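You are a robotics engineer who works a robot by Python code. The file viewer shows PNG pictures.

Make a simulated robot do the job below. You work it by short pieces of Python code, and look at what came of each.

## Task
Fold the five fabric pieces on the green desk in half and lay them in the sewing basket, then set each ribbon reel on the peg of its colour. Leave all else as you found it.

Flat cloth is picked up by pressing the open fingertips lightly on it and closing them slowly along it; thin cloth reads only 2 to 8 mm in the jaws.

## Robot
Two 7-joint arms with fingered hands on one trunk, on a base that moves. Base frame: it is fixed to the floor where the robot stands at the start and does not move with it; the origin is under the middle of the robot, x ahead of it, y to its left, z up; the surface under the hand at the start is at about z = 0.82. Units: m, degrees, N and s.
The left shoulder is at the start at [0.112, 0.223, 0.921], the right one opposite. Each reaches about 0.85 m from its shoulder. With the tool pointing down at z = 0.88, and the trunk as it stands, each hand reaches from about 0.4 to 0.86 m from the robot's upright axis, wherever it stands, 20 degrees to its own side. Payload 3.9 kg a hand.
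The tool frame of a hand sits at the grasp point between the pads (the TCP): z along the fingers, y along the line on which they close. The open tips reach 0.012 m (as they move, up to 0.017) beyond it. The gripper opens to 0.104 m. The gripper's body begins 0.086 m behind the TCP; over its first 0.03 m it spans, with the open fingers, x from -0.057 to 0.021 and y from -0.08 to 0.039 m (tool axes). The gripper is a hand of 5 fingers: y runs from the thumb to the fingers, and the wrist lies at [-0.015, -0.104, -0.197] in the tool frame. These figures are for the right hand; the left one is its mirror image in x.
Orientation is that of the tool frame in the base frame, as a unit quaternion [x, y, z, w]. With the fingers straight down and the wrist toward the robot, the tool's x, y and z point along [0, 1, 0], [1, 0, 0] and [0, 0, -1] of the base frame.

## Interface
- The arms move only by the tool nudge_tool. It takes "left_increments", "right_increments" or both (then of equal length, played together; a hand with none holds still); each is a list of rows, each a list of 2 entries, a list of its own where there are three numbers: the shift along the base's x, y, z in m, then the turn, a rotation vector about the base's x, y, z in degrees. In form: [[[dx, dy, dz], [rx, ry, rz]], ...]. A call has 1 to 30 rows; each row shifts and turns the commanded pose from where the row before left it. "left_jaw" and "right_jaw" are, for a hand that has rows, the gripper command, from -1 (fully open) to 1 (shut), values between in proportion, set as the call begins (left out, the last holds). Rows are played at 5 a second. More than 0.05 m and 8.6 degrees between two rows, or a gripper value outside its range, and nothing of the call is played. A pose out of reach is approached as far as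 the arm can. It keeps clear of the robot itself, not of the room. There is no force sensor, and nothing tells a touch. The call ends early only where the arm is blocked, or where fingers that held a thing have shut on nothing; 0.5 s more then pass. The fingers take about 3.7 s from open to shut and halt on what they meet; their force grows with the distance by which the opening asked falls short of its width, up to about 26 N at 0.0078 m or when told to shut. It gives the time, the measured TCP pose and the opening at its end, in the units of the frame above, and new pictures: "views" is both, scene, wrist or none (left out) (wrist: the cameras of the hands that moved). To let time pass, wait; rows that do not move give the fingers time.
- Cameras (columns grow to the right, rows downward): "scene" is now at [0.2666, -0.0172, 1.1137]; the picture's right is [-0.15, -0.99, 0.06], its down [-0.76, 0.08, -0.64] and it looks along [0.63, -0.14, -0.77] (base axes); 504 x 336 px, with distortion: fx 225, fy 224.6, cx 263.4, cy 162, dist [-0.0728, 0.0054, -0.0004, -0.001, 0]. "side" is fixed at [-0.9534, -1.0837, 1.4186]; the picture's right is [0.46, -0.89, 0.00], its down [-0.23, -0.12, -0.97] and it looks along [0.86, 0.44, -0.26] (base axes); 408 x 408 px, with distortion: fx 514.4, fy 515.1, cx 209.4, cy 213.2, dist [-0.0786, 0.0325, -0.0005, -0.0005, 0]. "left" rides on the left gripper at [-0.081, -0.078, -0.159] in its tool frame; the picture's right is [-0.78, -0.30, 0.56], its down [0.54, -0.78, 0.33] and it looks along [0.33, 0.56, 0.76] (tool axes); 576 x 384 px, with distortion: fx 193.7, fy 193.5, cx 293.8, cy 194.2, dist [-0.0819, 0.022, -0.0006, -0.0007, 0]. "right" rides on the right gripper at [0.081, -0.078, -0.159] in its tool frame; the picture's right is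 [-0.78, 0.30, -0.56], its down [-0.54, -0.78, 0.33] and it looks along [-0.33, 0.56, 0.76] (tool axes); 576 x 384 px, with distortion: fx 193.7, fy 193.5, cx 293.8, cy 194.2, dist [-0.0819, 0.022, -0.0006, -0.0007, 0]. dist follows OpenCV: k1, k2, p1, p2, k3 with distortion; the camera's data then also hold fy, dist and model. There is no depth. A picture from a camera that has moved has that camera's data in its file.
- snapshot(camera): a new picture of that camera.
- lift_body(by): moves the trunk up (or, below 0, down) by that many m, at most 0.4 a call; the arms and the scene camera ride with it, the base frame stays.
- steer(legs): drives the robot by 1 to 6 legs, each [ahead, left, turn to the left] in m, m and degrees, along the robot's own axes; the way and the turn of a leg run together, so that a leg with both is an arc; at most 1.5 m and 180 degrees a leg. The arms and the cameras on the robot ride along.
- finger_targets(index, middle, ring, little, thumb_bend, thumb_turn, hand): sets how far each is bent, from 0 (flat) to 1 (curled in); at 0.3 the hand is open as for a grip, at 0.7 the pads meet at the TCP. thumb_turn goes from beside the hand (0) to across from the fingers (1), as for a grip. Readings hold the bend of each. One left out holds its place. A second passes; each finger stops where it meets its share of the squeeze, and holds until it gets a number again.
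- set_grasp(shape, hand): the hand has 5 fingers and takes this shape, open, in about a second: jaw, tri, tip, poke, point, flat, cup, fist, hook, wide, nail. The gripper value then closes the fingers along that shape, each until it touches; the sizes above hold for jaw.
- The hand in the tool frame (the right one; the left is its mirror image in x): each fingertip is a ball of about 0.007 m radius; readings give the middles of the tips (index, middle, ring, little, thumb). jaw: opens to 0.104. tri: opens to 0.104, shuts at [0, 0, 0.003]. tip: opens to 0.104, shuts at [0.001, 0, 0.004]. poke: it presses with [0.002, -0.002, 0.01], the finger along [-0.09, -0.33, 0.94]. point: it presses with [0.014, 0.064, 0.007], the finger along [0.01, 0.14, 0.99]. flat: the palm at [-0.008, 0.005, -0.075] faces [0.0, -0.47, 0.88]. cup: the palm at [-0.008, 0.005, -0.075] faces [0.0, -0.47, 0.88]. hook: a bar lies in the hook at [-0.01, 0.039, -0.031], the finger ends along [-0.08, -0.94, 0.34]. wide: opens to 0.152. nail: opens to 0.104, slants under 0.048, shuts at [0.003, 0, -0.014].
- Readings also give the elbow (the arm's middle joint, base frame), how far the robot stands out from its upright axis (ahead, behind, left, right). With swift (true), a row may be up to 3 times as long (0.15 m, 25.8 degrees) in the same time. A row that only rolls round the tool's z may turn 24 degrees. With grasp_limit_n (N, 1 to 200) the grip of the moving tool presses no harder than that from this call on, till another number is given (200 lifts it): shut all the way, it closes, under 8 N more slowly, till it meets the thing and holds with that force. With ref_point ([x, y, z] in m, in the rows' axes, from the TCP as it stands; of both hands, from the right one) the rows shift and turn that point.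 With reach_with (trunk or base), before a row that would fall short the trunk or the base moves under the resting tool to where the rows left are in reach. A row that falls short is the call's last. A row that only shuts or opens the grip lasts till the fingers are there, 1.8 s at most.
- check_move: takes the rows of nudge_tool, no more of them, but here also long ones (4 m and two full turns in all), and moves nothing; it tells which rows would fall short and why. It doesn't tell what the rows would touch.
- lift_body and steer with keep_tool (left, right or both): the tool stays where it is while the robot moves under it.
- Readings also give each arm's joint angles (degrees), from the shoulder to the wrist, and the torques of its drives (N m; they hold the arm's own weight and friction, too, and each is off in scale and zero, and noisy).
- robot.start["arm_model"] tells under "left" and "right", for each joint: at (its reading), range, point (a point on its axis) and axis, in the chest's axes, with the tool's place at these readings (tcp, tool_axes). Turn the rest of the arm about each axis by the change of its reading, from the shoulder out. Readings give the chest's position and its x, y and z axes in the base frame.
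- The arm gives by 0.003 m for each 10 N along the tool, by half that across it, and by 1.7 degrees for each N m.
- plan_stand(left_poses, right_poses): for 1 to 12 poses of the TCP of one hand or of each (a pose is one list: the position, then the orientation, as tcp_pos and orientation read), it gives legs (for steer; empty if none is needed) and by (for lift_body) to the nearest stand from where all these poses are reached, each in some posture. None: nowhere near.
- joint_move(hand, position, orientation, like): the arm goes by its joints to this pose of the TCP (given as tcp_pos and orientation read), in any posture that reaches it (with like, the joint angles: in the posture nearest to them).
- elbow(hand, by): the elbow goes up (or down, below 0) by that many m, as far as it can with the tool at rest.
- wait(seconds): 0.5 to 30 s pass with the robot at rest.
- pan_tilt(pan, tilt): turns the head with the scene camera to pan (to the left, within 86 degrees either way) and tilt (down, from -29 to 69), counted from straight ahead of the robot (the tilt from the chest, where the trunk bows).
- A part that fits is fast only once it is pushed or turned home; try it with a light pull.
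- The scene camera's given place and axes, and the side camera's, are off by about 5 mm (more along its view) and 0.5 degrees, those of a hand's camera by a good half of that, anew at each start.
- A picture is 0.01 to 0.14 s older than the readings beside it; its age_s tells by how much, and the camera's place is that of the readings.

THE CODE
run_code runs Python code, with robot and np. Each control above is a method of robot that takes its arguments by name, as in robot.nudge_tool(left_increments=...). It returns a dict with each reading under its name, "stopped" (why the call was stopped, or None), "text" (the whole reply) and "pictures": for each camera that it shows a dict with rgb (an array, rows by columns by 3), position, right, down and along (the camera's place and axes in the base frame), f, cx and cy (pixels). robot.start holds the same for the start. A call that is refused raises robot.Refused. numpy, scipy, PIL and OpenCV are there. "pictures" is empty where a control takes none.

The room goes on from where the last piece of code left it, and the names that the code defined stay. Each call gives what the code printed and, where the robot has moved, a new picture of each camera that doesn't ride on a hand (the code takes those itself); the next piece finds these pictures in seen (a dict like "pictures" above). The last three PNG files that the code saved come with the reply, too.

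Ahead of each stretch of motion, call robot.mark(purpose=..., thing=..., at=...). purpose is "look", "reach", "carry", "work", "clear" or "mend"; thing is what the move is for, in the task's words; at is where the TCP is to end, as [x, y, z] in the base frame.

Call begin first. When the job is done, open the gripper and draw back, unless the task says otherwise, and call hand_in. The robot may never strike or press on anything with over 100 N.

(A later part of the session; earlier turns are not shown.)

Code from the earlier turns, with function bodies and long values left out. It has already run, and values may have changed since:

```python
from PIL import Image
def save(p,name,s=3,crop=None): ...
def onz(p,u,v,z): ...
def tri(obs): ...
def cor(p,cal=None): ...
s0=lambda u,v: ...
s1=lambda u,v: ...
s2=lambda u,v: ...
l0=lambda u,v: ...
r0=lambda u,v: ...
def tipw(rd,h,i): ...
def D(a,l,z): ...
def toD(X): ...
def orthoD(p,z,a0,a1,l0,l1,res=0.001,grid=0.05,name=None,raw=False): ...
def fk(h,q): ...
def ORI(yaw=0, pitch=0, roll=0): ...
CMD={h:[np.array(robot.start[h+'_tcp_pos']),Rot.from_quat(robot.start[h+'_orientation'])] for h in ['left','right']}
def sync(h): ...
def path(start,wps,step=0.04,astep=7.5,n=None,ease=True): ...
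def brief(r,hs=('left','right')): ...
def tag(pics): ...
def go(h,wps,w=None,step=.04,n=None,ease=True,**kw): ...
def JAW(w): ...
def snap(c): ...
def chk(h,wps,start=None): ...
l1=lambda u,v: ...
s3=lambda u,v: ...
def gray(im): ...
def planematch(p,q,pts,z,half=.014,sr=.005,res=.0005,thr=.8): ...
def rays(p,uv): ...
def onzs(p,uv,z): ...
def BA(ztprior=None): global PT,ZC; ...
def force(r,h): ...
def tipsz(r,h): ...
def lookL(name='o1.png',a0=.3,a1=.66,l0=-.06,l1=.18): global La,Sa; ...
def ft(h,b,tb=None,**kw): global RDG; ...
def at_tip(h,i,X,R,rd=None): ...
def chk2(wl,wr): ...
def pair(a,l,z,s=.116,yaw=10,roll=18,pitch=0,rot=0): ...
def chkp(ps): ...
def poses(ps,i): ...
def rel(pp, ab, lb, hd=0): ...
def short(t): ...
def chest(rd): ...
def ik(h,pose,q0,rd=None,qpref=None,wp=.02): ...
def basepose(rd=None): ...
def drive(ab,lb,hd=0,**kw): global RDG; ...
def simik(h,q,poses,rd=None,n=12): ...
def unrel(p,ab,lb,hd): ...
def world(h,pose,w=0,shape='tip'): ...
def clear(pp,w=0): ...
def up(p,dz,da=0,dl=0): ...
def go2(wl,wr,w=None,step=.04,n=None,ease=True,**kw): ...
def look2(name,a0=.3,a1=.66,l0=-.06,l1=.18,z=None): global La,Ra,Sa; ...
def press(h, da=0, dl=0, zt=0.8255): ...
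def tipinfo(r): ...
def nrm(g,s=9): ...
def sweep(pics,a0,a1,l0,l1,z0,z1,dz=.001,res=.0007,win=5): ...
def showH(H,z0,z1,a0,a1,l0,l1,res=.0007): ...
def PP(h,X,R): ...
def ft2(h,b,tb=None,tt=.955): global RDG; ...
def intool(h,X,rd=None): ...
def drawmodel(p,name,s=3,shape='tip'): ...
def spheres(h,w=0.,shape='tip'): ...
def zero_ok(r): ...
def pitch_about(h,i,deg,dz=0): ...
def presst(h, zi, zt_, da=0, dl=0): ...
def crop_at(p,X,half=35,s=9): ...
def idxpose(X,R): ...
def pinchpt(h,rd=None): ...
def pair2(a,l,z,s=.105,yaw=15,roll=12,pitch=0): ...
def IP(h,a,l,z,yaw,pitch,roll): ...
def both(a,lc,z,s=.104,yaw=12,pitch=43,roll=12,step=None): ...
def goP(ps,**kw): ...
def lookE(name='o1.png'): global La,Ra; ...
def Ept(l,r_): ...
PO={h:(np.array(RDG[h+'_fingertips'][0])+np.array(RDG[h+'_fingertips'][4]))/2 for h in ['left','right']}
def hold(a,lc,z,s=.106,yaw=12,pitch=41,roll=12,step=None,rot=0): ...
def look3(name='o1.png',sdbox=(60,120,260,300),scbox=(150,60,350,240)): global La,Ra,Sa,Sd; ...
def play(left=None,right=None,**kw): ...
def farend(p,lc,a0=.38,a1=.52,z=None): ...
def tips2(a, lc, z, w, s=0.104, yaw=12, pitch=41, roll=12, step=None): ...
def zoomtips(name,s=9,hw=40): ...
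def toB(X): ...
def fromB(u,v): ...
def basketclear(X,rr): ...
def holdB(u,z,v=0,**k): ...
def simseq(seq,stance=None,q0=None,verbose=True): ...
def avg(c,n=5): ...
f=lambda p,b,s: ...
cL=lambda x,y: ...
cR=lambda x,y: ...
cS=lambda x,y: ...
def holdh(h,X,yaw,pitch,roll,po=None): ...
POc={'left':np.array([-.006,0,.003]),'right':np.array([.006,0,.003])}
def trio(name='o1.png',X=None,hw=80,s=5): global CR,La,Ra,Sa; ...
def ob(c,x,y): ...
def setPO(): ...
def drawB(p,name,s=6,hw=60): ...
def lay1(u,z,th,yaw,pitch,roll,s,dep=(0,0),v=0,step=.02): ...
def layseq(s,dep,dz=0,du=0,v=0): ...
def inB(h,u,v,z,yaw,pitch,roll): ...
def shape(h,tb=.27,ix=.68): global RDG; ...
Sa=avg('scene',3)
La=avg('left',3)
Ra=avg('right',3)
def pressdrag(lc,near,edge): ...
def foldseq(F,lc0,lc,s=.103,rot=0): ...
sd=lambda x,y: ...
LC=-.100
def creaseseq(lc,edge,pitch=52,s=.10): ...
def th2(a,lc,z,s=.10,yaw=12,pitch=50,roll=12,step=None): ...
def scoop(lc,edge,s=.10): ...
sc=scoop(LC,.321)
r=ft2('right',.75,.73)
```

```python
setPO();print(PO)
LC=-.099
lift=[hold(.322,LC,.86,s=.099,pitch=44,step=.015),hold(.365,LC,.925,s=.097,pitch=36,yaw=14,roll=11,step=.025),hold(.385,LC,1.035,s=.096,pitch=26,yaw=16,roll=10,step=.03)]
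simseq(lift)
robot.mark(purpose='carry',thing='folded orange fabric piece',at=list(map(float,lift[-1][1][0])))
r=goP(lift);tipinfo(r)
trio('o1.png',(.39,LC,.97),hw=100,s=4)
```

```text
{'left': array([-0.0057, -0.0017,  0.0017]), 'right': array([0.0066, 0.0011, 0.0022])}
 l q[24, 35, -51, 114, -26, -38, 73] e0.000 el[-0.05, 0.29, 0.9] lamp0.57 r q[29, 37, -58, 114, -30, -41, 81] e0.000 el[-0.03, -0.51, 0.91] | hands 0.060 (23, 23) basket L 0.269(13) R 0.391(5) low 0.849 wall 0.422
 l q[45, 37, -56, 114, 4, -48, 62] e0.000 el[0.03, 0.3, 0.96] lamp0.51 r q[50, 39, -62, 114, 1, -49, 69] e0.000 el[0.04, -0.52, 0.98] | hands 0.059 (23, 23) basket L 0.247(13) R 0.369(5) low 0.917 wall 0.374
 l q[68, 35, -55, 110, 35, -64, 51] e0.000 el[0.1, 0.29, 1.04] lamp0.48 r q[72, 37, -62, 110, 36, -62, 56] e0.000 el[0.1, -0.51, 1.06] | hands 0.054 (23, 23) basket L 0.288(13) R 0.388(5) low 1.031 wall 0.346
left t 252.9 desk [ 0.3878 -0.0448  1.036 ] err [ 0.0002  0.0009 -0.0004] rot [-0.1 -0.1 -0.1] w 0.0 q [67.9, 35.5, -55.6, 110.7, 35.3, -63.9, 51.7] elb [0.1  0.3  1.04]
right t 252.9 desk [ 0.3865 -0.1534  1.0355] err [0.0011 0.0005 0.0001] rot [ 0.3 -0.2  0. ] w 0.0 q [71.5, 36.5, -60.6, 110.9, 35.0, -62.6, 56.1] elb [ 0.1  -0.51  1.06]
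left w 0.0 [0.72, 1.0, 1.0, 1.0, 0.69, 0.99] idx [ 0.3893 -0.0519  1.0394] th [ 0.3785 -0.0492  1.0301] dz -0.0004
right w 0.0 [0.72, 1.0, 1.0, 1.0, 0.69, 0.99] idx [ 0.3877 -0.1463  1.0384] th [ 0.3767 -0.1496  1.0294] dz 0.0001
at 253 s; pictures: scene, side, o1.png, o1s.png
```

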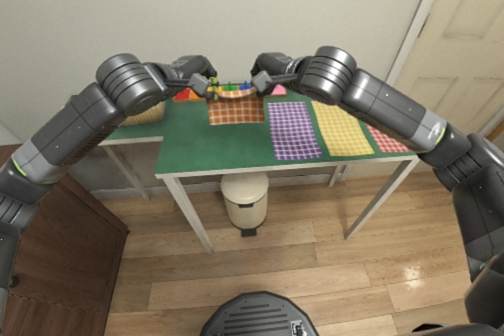

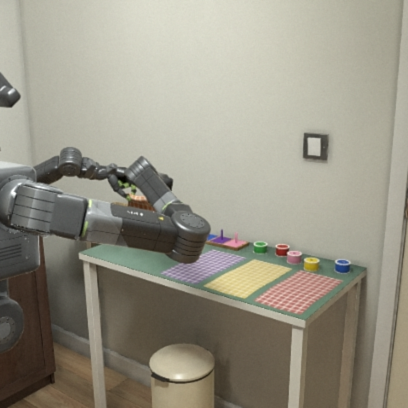

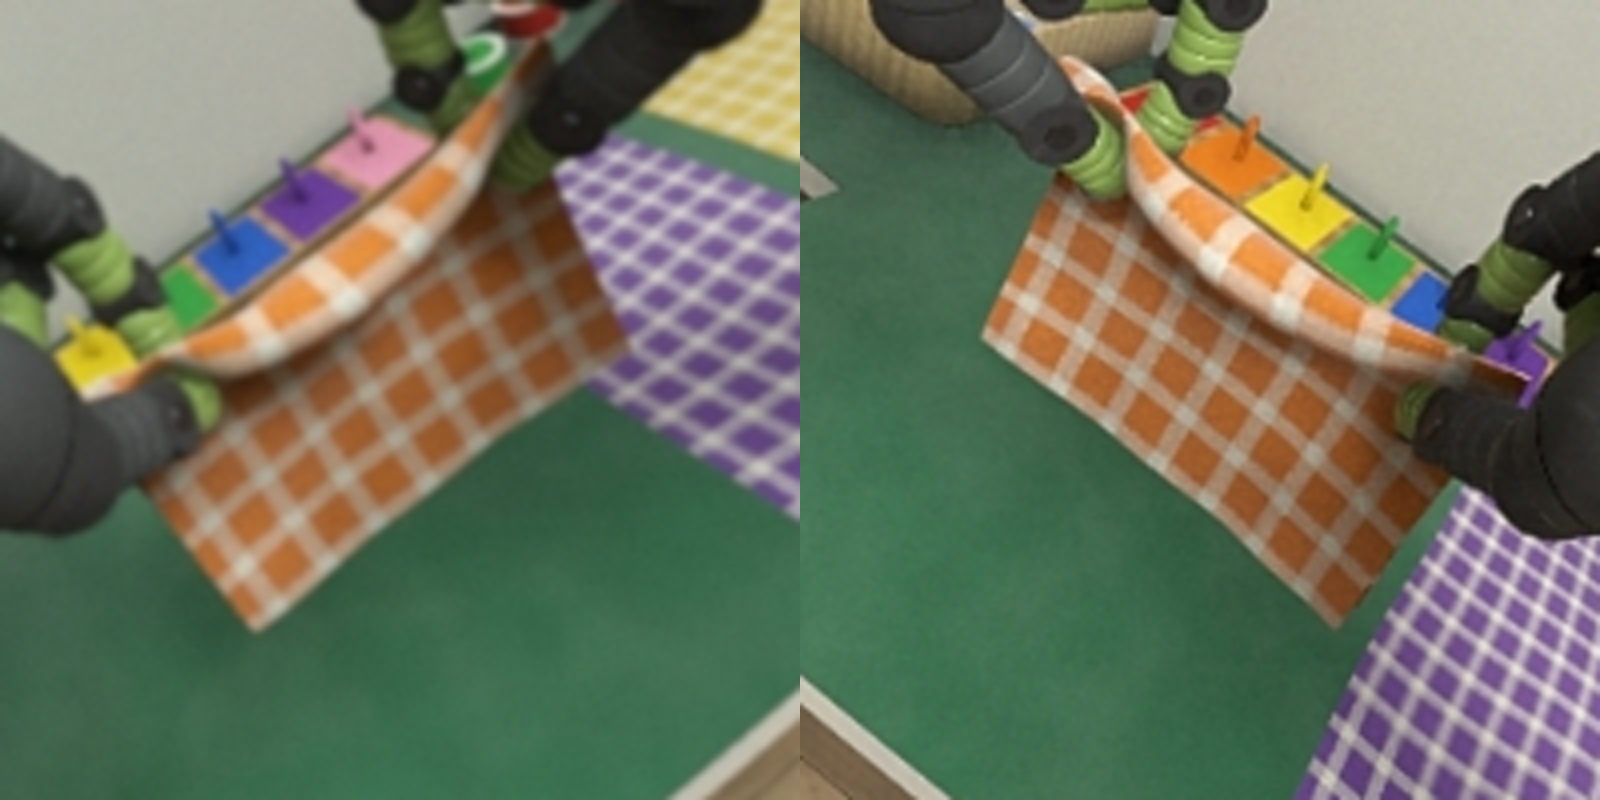

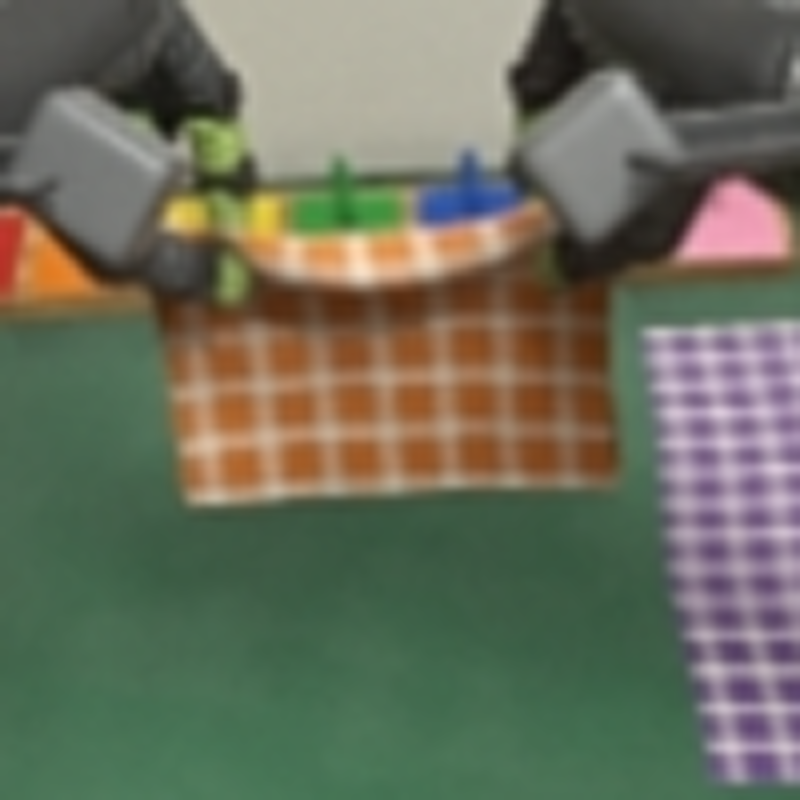

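```python
for o in [[ob('left',257,632),ob('right',982,337),ob('scene',187,503)],[ob('left',632,345),ob('right',1338,630),ob('scene',620,485)]]:
    X,res=tri(o);print(toD(X).round(4),res)
def layB(s,dz=0,du=0,hang=.118):
    zt=.828+hang
    K=[(-.085,zt+.07,18,20,9,.035),(-.07,zt+.004,20,12,8,.02),(-.045,zt-.022,22,9,7,.015),(-.005,.893,24,6,6,.015),(.028,.868,26,4,5,.012),(.047,.858,27,3,5,.01)]
    return [lay1(u+du,z+dz,0,y,p,r_,s,(0,0),0,st) for u,z,y,p,r_,st in K]
for st in [(.01,.11,11),(.025,.12,11)]:
    print(st);simseq(layB(.096),st)
print(clear(tuple(p[:2] for p in layB(.096)[-1]),.0))
```

```text
[ 0.3831 -0.0244  0.9381] [0.0019, 0.0014, 0.0017]
[ 0.3788 -0.1696  0.9392] [0.001, 0.0011, 0.001]
(0.01, 0.11, 11)
 l q[70, 42, -56, 102, 56, -56, 32] e0.000 el[0.18, 0.59, 1.06] lamp0.19 r q[74, 24, -64, 103, 32, -72, 61] e0.000 el[0.39, -0.16, 1.06] | hands 0.051 (23, 23) basket L 0.126(0) R 0.125(0) low 1.014 wall 0.154
 l q[69, 38, -60, 92, 60, -56, 24] e0.000 el[0.2, 0.57, 1.05] lamp0.19 r q[72, 22, -67, 93, 37, -68, 55] e0.000 el[0.39, -0.15, 1.05] | hands 0.041 (23, 23) basket L 0.067(0) R 0.066(0) low 0.951 wall 0.132
 l q[70, 33, -61, 81, 63, -55, 16] e0.000 el[0.22, 0.55, 1.05] lamp0.20 r q[72, 20, -68, 84, 41, -63, 47] e0.000 el[0.39, -0.13, 1.05] | hands 0.038 (23, 23) basket L 0.063(1) R 0.062(0) low 0.926 wall 0.103
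 l q[72, 25, -62, 64, 68, -54, 4] e0.000 el[0.25, 0.51, 1.05] lamp0.22 r q[73, 14, -69, 67, 48, -57, 36] e0.000 el[0.39, -0.1, 1.05] | hands 0.034 (23, 23) basket L 0.041(12) R 0.040(12) low 0.896 wall 0.059
 l q[74, 16, -62, 44, 73, -52, -11] e0.000 el[0.28, 0.47, 1.06] lamp0.26 r q[75, 8, -68, 50, 54, -52, 23] e0.000 el[0.39, -0.06, 1.06] | hands 0.031 (23, 23) basket L 0.020(14) R 0.019(14) low 0.871 wall 0.024
 l q[78, 7, -59, 26, 78, -52, -24] e0.000 el[0.3, 0.43, 1.07] lamp0.30 r q[76, 2, -67, 36, 59, -49, 12] e0.000 el[0.39, -0.03, 1.06] | hands 0.032 (23, 23) basket L 0.008(13) R 0.010(13) low 0.862 wall 0.003
(0.025, 0.12, 11)
 l q[69, 43, -55, 106, 54, -58, 35] e0.000 el[0.2, 0.6, 1.06] lamp0.17 r q[74, 26, -64, 107, 32, -74, 62] e0.000 el[0.4, -0.16, 1.06] | hands 0.051 (23, 23) basket L 0.126(0) R 0.125(0) low 1.014 wall 0.154
 l q[68, 39, -60, 96, 58, -57, 28] e0.000 el[0.21, 0.59, 1.05] lamp0.18 r q[71, 24, -67, 98, 37, -69, 56] e0.000 el[0.4, -0.15, 1.04] | hands 0.041 (23, 23) basket L 0.067(0) R 0.066(0) low 0.951 wall 0.132
 l q[69, 34, -61, 86, 61, -56, 20] e0.000 el[0.23, 0.57, 1.04] lamp0.18 r q[71, 22, -68, 89, 41, -65, 50] e0.000 el[0.4, -0.14, 1.04] | hands 0.038 (23, 23) basket L 0.063(1) R 0.062(0) low 0.926 wall 0.103
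 l q[71, 27, -63, 70, 66, -54, 8] e0.000 el[0.26, 0.53, 1.04] lamp0.20 r q[72, 17, -69, 73, 46, -59, 39] e0.000 el[0.4, -0.11, 1.05] | hands 0.034 (23, 23) basket L 0.041(12) R 0.040(12) low 0.896 wall 0.059
 l q[73, 19, -63, 52, 70, -53, -4] e0.000 el[0.28, 0.49, 1.05] lamp0.23 r q[73, 12, -69, 58, 52, -54, 27] e0.000 el[0.4, -0.08, 1.05] | hands 0.031 (23, 23) basket L 0.020(14) R 0.019(14) low 0.871 wall 0.024
 l q[75, 13, -62, 39, 74, -52, -14] e0.000 el[0.3, 0.46, 1.06] lamp0.26 r q[74, 8, -68, 47, 57, -51, 19] e0.000 el[0.4, -0.05, 1.05] | hands 0.032 (23, 23) basket L 0.008(13) R 0.010(13) low 0.862 wall 0.003
hands 0.032 (23, 23) basket L 0.008(13) R 0.010(13) low 0.862 wall 0.003
at 253 s; pictures: none, as the robot has not moved
```

```python
for nm,o in [('s1',[ob('left',250,573),ob('right',1018,298)]),('s2',[ob('left',213,523),ob('right',1045,250)]),('s3',[ob('left',178,468),ob('right',1070,200)]),('cr',[ob('left',348,305),ob('right',1290,322)]),('cr2',[ob('left',268,355),ob('right',1213,268)]),('cr3',[ob('left',415,242),ob('right',1368,350)])]:
    X,res=tri(o);print(nm,toD(X).round(4),res)
print(pinchpt('left'),pinchpt('right'))
zoomtips('o1.png',7,42)
Sd=avg('side',3);save(Sd,'o2.png',14,(105,170,175,230))
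```

```text
s1 [ 0.3822 -0.0345  0.9634] [0.0016, 0.0016]
s2 [ 0.3881 -0.0349  0.9815] [0.0009, 0.0009]
s3 [ 0.39   -0.0371  1.0031] [0.0001, 0.0001]
cr [ 0.411  -0.1042  0.9956] [0.0013, 0.0013]
cr2 [ 0.4102 -0.0759  0.9973] [0.0004, 0.0004]
cr3 [ 0.4053 -0.1287  1.0071] [0.0034, 0.0034]
[ 0.3839 -0.0505  1.0348] [ 0.3822 -0.1479  1.0339]
at 253 s; pictures: o1.png, o2.png
```

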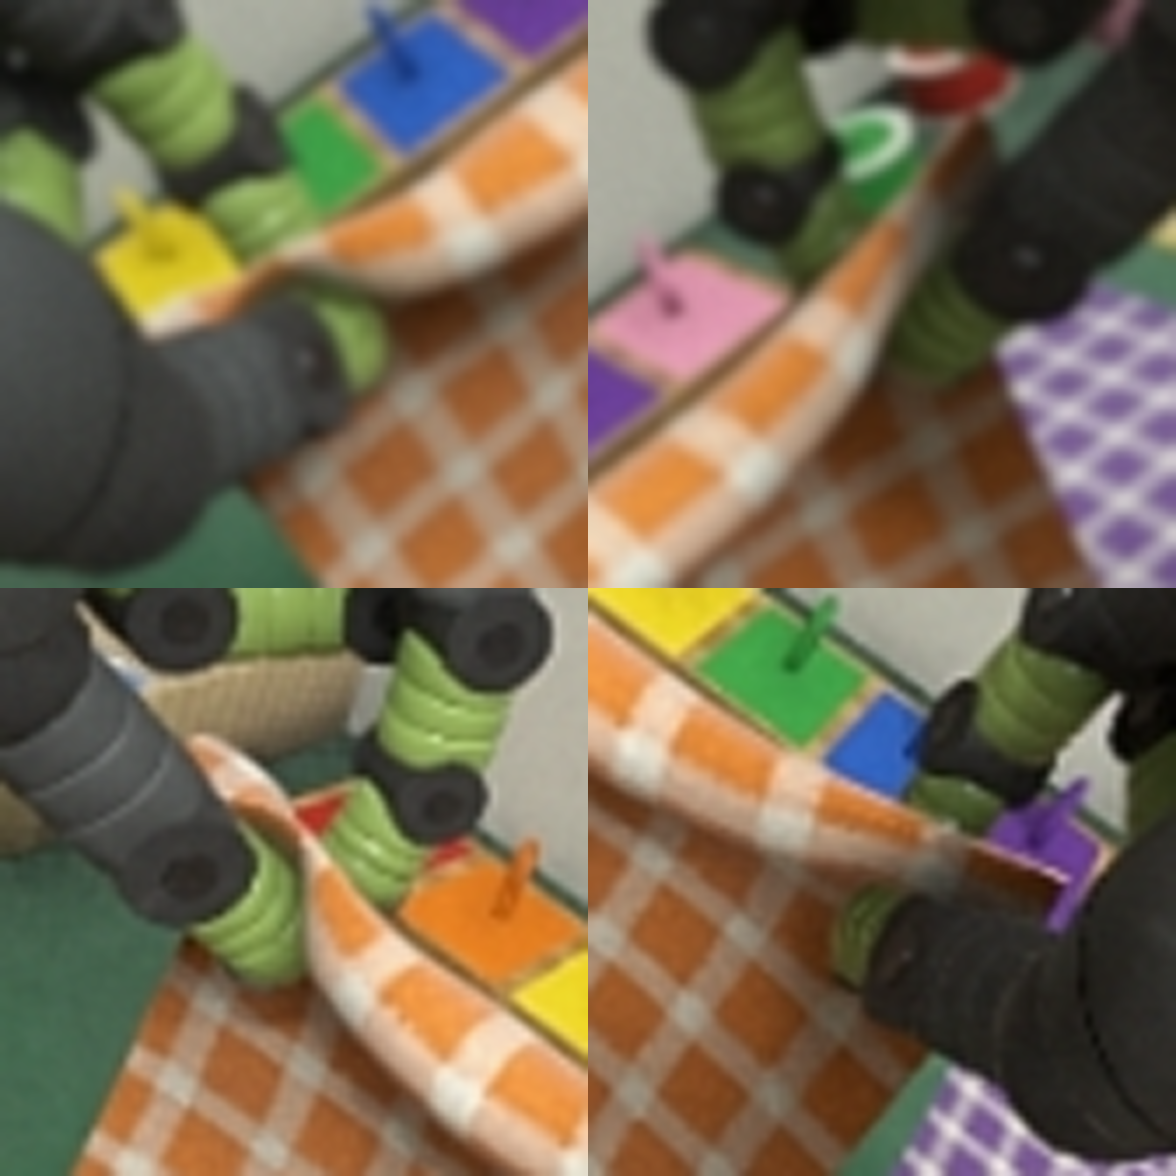

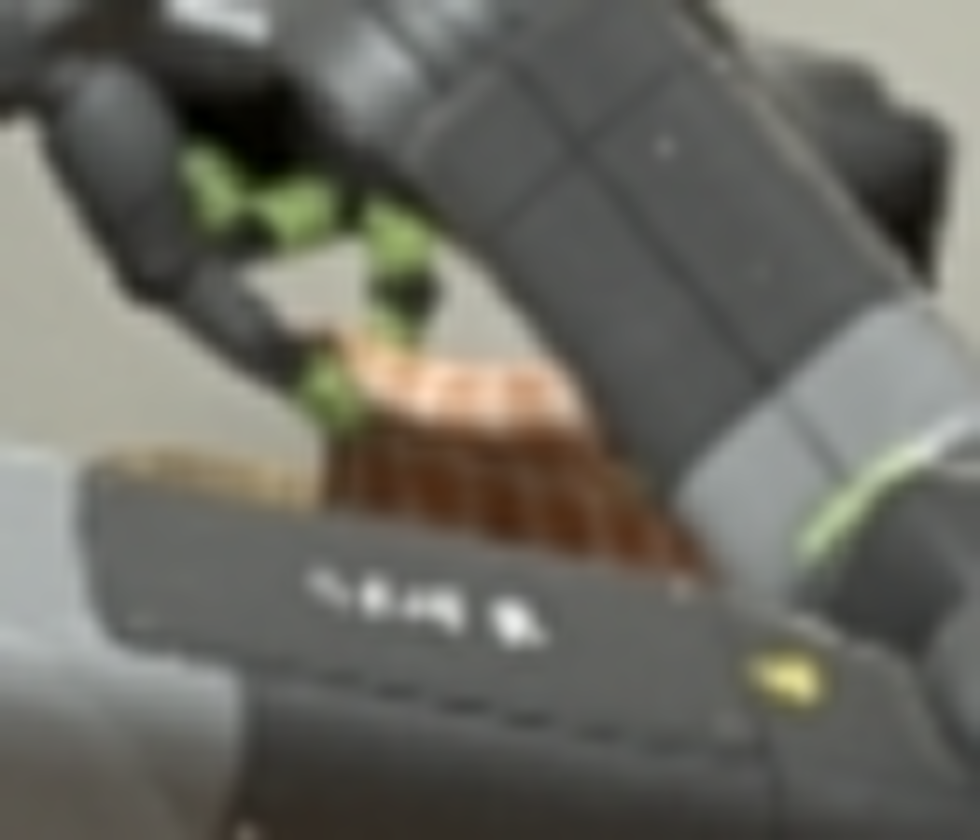

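```python
def layA(s,hang,z0=.829,du=0,v=0):
    zt=z0+hang;ue=.055+du;uf=ue-hang*.92;zf=max(.858,z0+.024)
    K=[(ue-.02,max(zt+.075,.905+hang),17,26,9,.04),(ue,zt+.03,19,25,8.5,.025),(ue,zt+.002,20,23,8,.015),(ue+(uf-ue)*.28,zt+(zf-zt)*.38,22,18,7,.015),(ue+(uf-ue)*.62,zt+(zf-zt)*.73,25,10,6,.015),(uf,zf,28,2,5,.012)]
    return [lay1(u,z,0,y,p,r_,s,(0,0),v,st) for u,z,y,p,r_,st in K]
robot.mark(purpose='carry',thing='folded orange fabric piece',at=list(map(float,layA(.096,.097)[-1][1][0])))
r=drive(.01,.11,11);brief(r);print(pinchpt('left'),pinchpt('right'))
simseq(layA(.096,.097))
drawB(avg('scene',3),'o1.png',9,55)
```

```text
base [ 0.0076  0.1153 11.2   ] None t 256.1
left t 256.1 desk [0.5595 0.2785 1.0361] err [0. 0. 0.] rot [0. 0. 0.] w 0.0 q [67.9, 35.5, -55.6, 110.7, 35.3, -63.9, 51.7] elb [0.21 0.56 1.04]
right t 256.1 desk [0.5782 0.1711 1.0356] err [0. 0. 0.] rot [0. 0. 0.] w 0.0 q [71.6, 36.5, -60.6, 111.0, 35.2, -62.8, 56.1] elb [ 0.37 -0.23  1.06]
[0.5567 0.2721 1.0349] [0.5729 0.1754 1.0339]
 l q[74, 29, -59, 72, 61, -41, 16] e0.000 el[0.24, 0.54, 1.06] lamp0.20 r q[75, 18, -65, 76, 30, -52, 51] e0.000 el[0.39, -0.12, 1.06] | hands 0.053 (23, 23) basket L 0.125(0) R 0.123(0) low 0.998 wall 0.039
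 l q[72, 25, -59, 62, 67, -36, 4] e0.000 el[0.25, 0.52, 1.05] lamp0.22 r q[73, 16, -66, 68, 32, -43, 46] e0.000 el[0.39, -0.11, 1.05] | hands 0.060 (23, 23) basket L 0.082(5) R 0.083(5) low 0.952 wall 0.017
 l q[71, 24, -60, 58, 70, -36, 0] e0.000 el[0.25, 0.51, 1.04] lamp0.23 r q[72, 15, -67, 64, 34, -41, 44] e0.000 el[0.39, -0.11, 1.04] | hands 0.060 (23, 23) basket L 0.059(5) R 0.060(5) low 0.925 wall 0.015
 l q[70, 26, -62, 62, 69, -39, 1] e0.000 el[0.25, 0.52, 1.04] lamp0.22 r q[71, 16, -69, 67, 37, -45, 42] e0.000 el[0.39, -0.11, 1.04] | hands 0.056 (23, 23) basket L 0.045(12) R 0.043(12) low 0.899 wall 0.036
 l q[70, 26, -64, 64, 70, -47, 1] e0.000 el[0.24, 0.52, 1.04] lamp0.22 r q[72, 15, -71, 68, 45, -51, 38] e0.000 el[0.39, -0.11, 1.04] | hands 0.047 (23, 23) basket L 0.025(14) R 0.024(14) low 0.878 wall 0.058
 l q[71, 27, -67, 67, 71, -54, 2] e0.000 el[0.24, 0.52, 1.04] lamp0.22 r q[72, 15, -72, 69, 50, -57, 34] e0.000 el[0.39, -0.11, 1.04] | hands 0.033 (23, 23) basket L 0.013(14) R 0.012(14) low 0.862 wall 0.082
at 256 s; pictures: scene, side, o1.png
```

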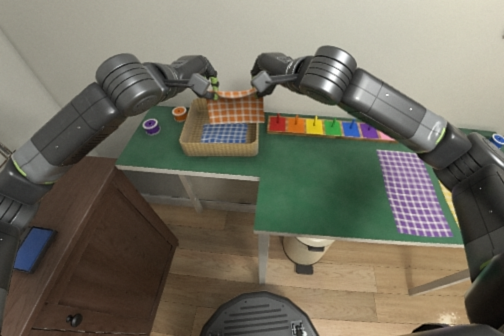

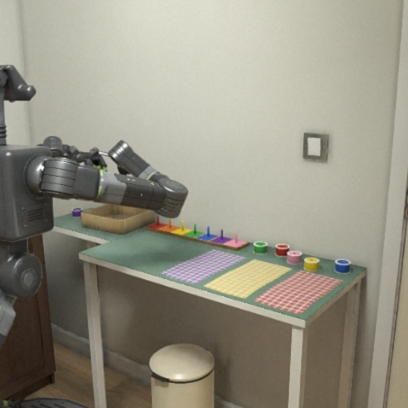

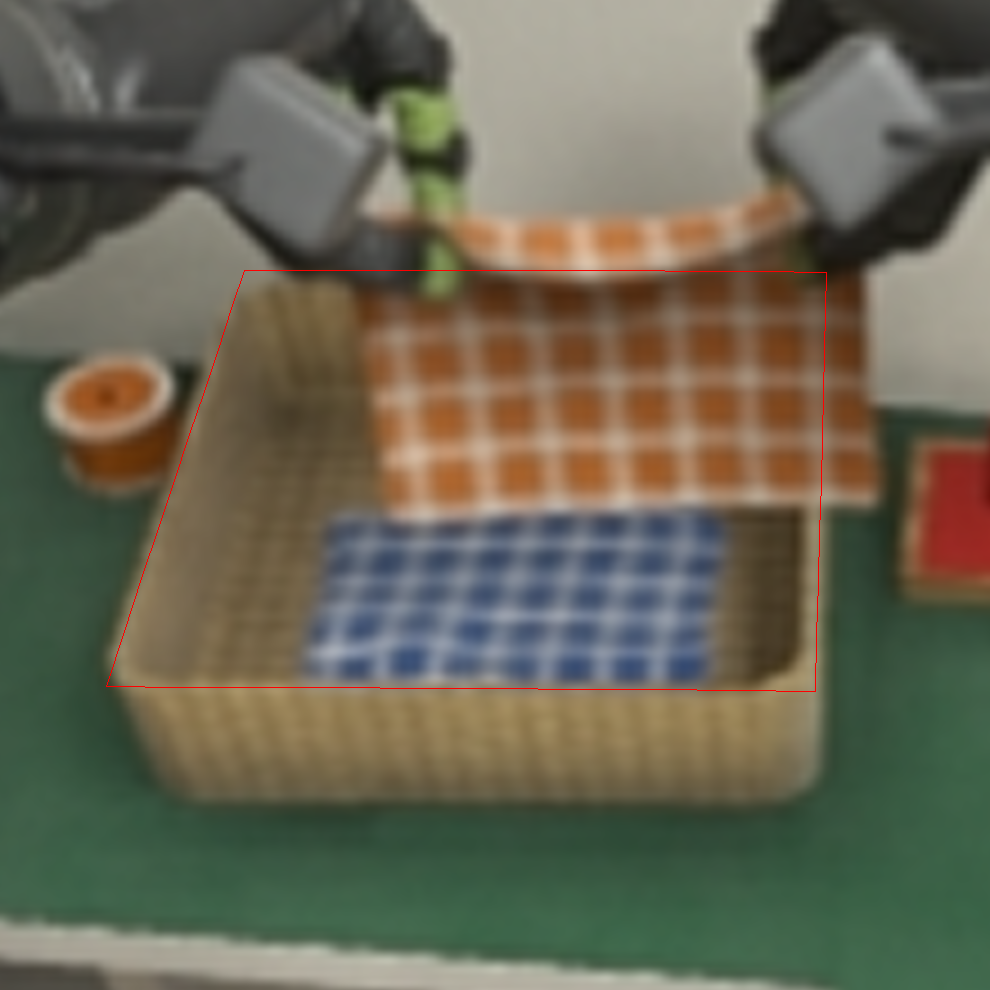

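```python
r=goP(layA(.096,.097));zero_ok(r)
trio('o1.png',(*fromB(-.01,0),.85),hw=100,s=4)
```

```text
left t 261.3 desk [0.6158 0.3443 0.8592] err [ 0.0006  0.0004 -0.0001] rot [-0.2 -0.2  0.1] w 0.0 q [69.7, 27.8, -65.6, 68.4, 69.6, -54.2, 2.3] elb [0.24 0.52 1.04]
right t 261.3 desk [0.6231 0.2381 0.8594] err [ 0.0002  0.0009 -0.0002] rot [ 0.2 -0.3 -0.1] w 0.0 q [71.3, 15.2, -71.3, 70.6, 49.2, -57.8, 34.6] elb [ 0.39 -0.11  1.04]
at 261 s; pictures: scene, side, o1.png, o1s.png
```

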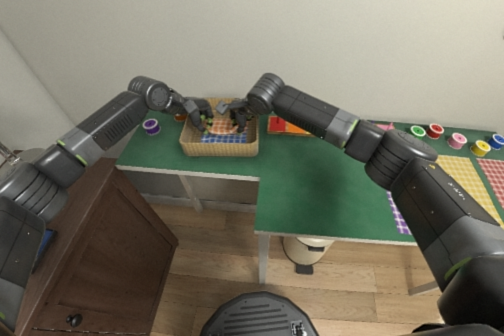

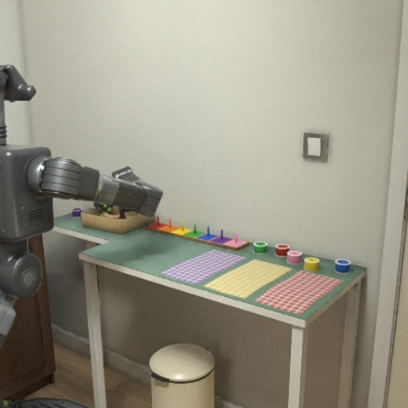

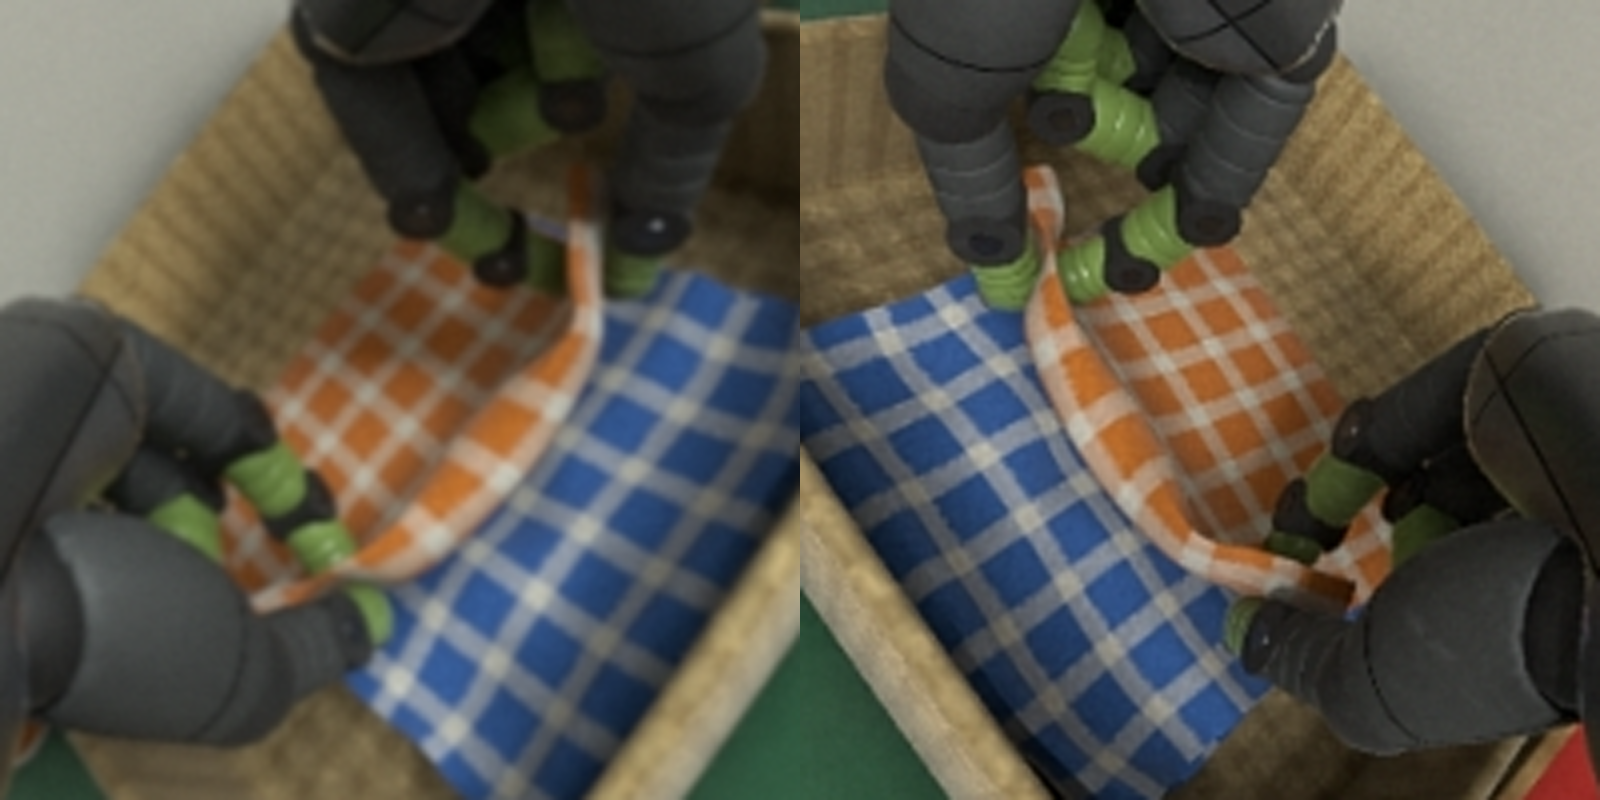

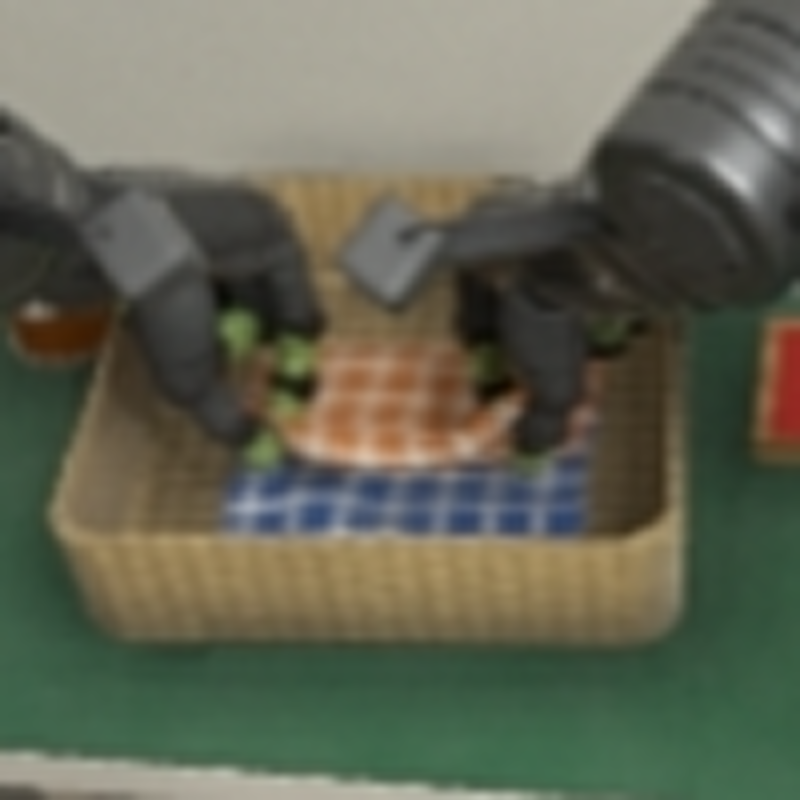

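```python
for w in (.09,.11,.118):
    for h in ('left','right'):
        A,ra=world(h,CMD[h],w);print(w,h,basketclear(A,ra)[:5].round(4))
for c,x,y in [('left',400,240),('left',275,390),('right',1240,248),('right',1345,400)]:
    print(toB(toD(onz(*ob(c,x,y),.828))).round(4))
for c,x,y in [('left',800,497),('left',590,797),('right',800,445),('right',1045,797)]:
    print('near rim inner',toB(toD(onz(*ob(c,x,y),.881))).round(4))
```

```text
0.09 left [0.0217 0.0183 0.0205 0.0347 0.0648]
0.09 right [0.0196 0.0162 0.0189 0.0337 0.0643]
0.11 left [0.0129 0.0108 0.0171 0.0339 0.0648]
0.11 right [0.0108 0.0087 0.0156 0.033  0.0643]
0.118 left [0.0093 0.0078 0.0158 0.0336 0.0648]
0.118 right [0.0073 0.0057 0.0143 0.0327 0.0643]
[ 0.048 -0.052]
[0.0527 0.0149]
[0.0602 0.0464]
[ 0.0562 -0.0201]
near rim inner [-0.1079 -0.0141]
near rim inner [-0.1081  0.0452]
near rim inner [-0.1061  0.0218]
near rim inner [-0.1066 -0.0506]
at 261 s; pictures: none, as the robot has not moved
```

```python
def withdraw():
    u=np.mean([toB(toD(CMD[h][0]+CMD[h][1].apply(POc[h])))[0] for h in CMD]);z=CMD['left'][0][2]
    PO['left']=POc['left'].copy();PO['right']=POc['right'].copy()
    w1=(inB('left',u+.004,.047,max(.903,z+.03),27,3,5)+(.018,),inB('right',u+.004,-.049,max(.903,z+.03),27,3,5)+(.018,))
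    w2=(inB('left',-.055,.02,.975,20,20,9),inB('right',-.055,-.085,.975,20,20,9))
    return goP([w1,w2],step=.03)
robot.mark(purpose='clear',thing='folded orange fabric piece',at=list(map(float,D(*fromB(-.055,-.085),.975))))
ft2('left',.68,.27);r=ft2('right',.68,.27);tipinfo(r)
trio('o3.png',(*fromB(-.01,0),.85),hw=100,s=4)
```

```text
left w 0.0575 [0.68, 1.0, 1.0, 1.0, 0.33, 0.93] idx [0.6236 0.3332 0.8563] th [0.5552 0.3618 0.8559] dz 0.0001
right w 0.0524 [0.69, 1.0, 1.0, 1.0, 0.34, 0.94] idx [0.6272 0.249  0.856 ] th [0.5708 0.2119 0.8563] dz -0.0002
at 264 s; pictures: scene, side, o3.png, o3s.png
```

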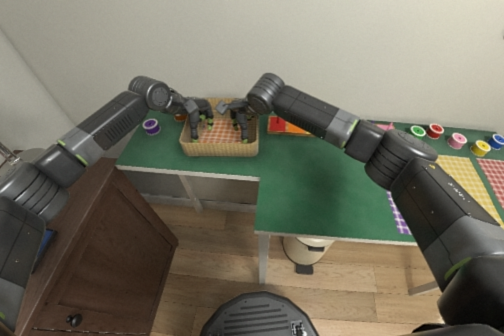

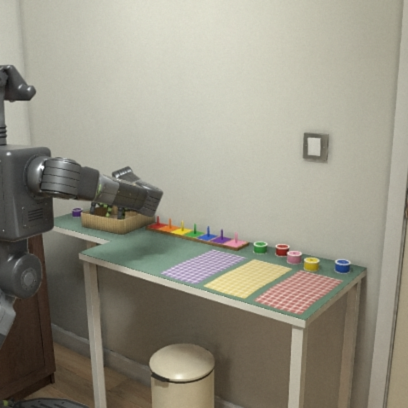

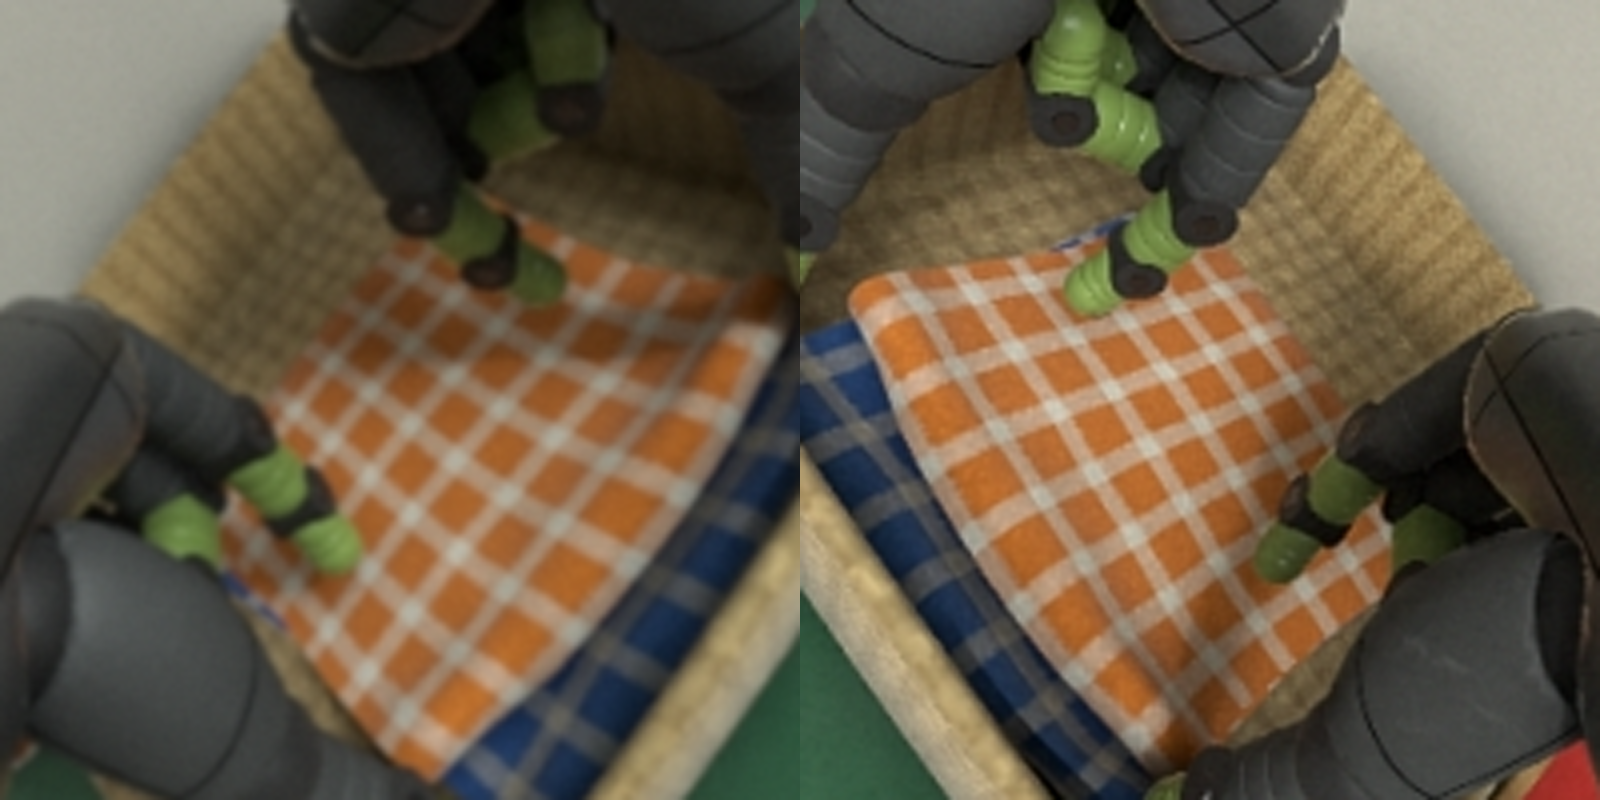

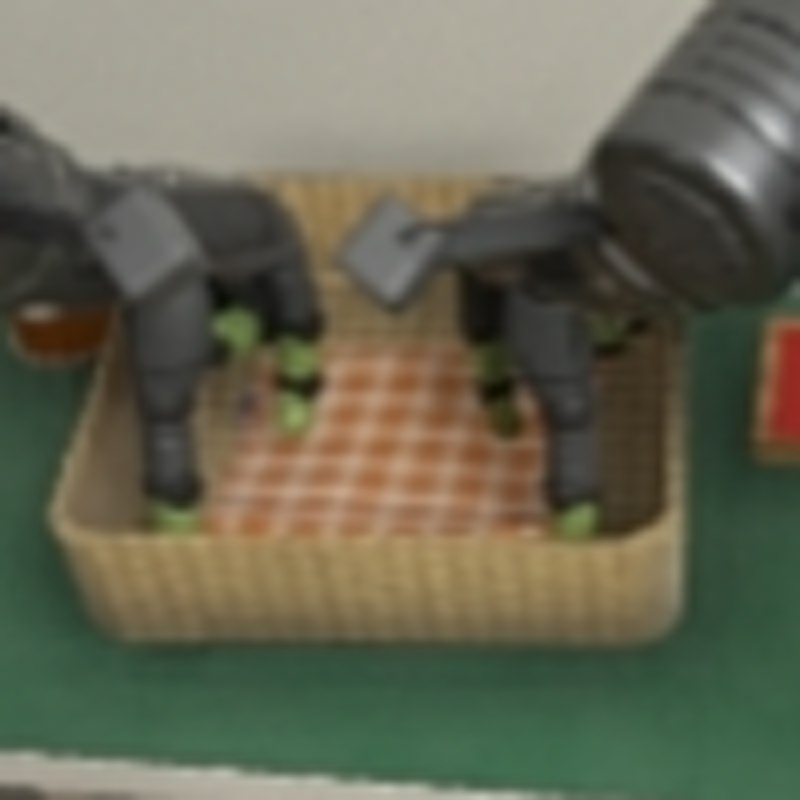

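```python
r=withdraw();zero_ok(r)
trio('o1.png',(*fromB(-.01,0),.83),hw=80,s=5)
```

```text
left t 265.5 desk [0.5949 0.3159 0.9775] err [0.0007 0.0002 0.0006] rot [ 0.1 -0.1  0. ] w 0.0575 q [68.8, 37.5, -59.9, 94.5, 54.4, -49.8, 29.3] elb [0.2  0.57 1.05]
right t 265.5 desk [0.6059 0.1987 0.9768] err [ 0.0008  0.     -0.0001] rot [-0.1 -0.   0. ] w 0.0564 q [70.9, 29.3, -65.4, 99.1, 33.8, -61.4, 55.3] elb [ 0.38 -0.19  1.05]
at 266 s; pictures: scene, side, o1.png, o1s.png
```

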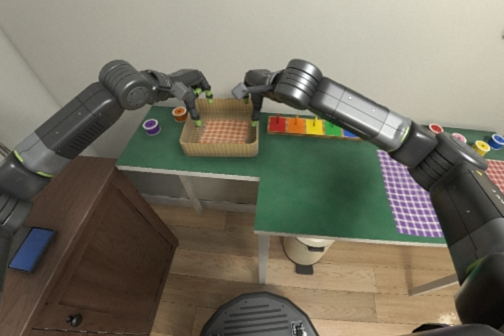

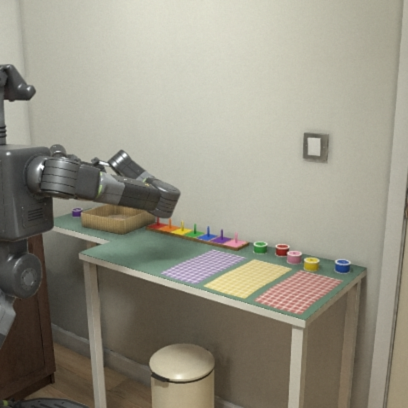

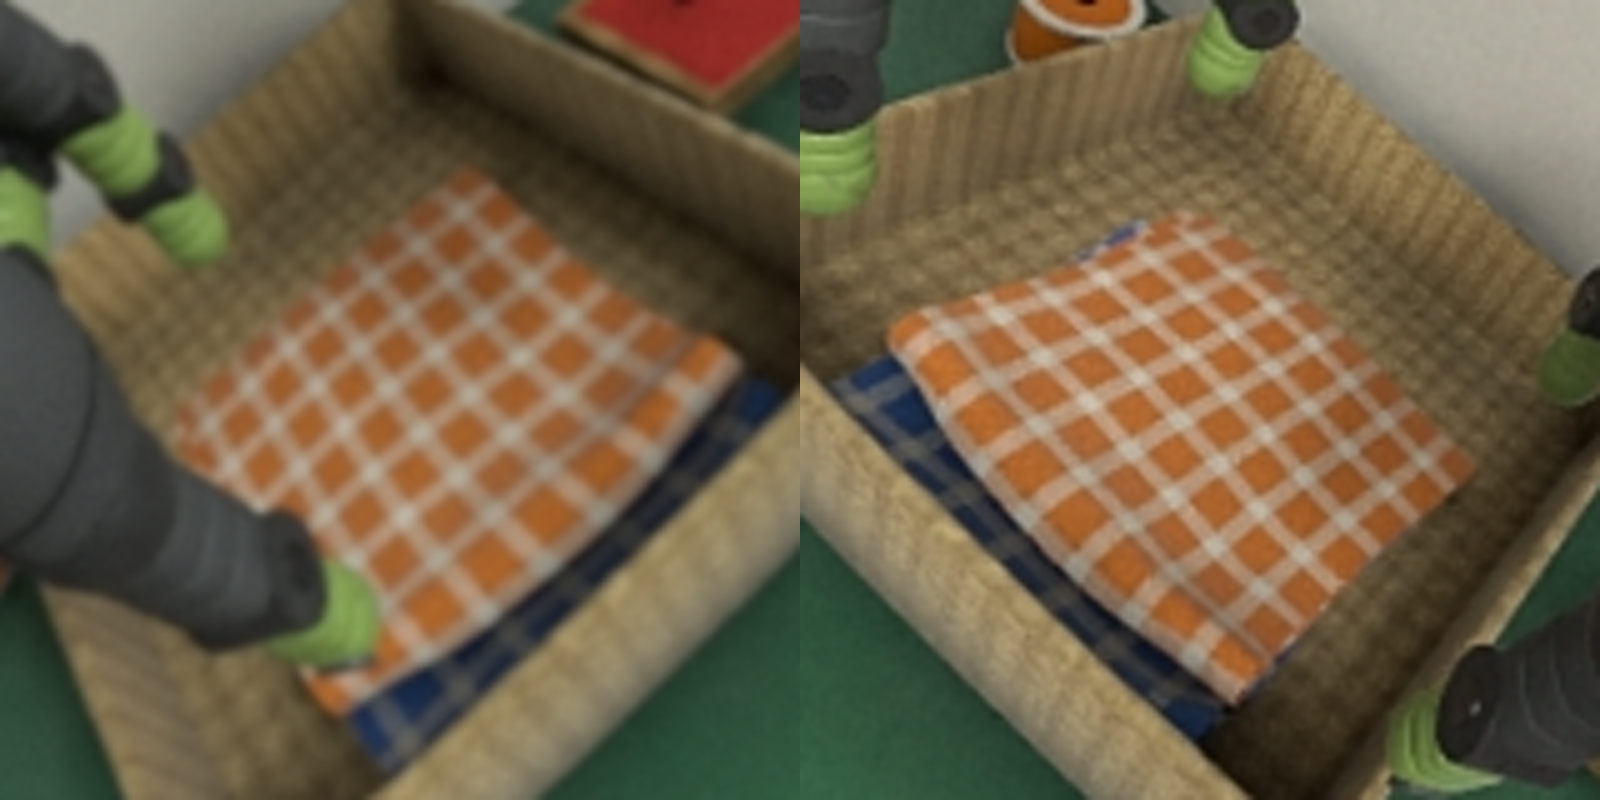

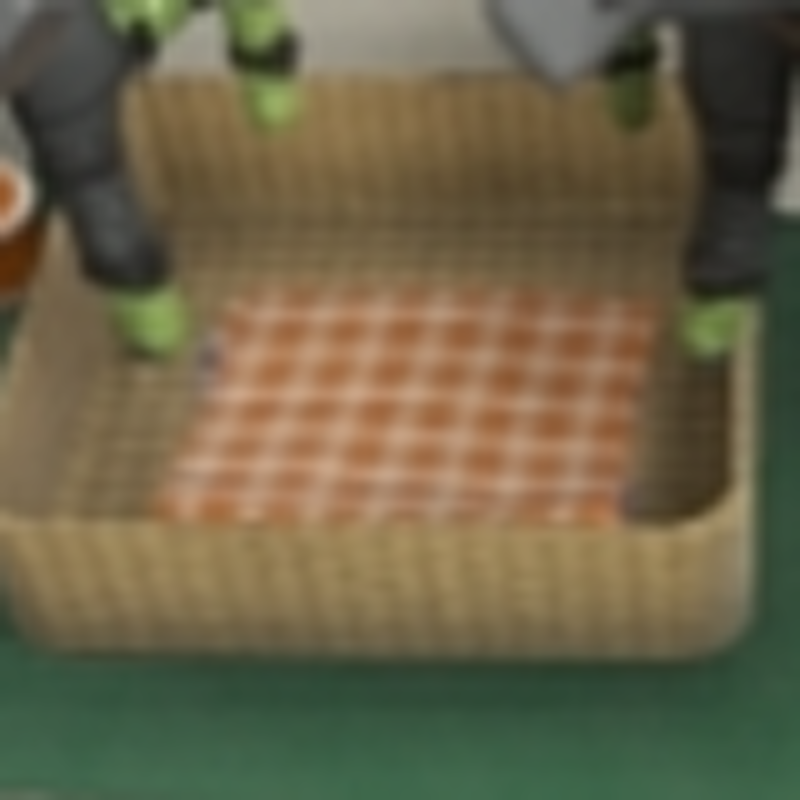

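```python
for o in [[ob('left',742,365),ob('right',1243,705)],[ob('left',340,713),ob('right',888,335)],[ob('left',468,168),ob('right',1475,468)],[ob('left',560,575),ob('right',1040,545)]]:
    X,res=tri(o);X=toD(X);print(toB(X).round(4),X[2].round(4),res)
robot.mark(purpose='reach',thing='purple fabric piece',at=list(map(float,both(.367,-.276,.8252,pitch=41)[1][0])))
r=drive(-.2,-.276,0);tipinfo(r)
def survey(lc):
    global Sa,La,Ra
    Sa=avg('scene',3);La=avg('left',3);Ra=avg('right',3)
    save(Sa,'s0.png',3)
    Image.fromarray(np.hstack([orthoD(p,ZC,.29,.65,round(lc-.105,2),round(lc-.105,2)+.21,.0004,.02) for p in (La,Sa,Ra)])).save('o1.png')
survey(-.276)
```

```text
[-0.0719 -0.0762] 0.8296 [0.001, 0.001]
[-0.0699  0.0693] 0.8377 [0.0012, 0.0012]
[ 0.0532 -0.081 ] 0.8218 [0.0003, 0.0003]
[-0.0706  0.0001] 0.8106 [0.0014, 0.0014]
base [-0.2025 -0.275  -0.3   ] None t 268.6
left w 0.0575 [0.68, 1.0, 1.0, 1.0, 0.33, 0.93] idx [ 0.4185 -0.2046  0.9787] th [ 0.3552 -0.1736  0.9556] dz 0.0
right w 0.0564 [0.69, 1.0, 1.0, 1.0, 0.35, 0.94] idx [ 0.4064 -0.3001  0.9768] th [ 0.3405 -0.3164  0.9557] dz 0.0
at 269 s; pictures: scene, side, s0.png, o1.png
```

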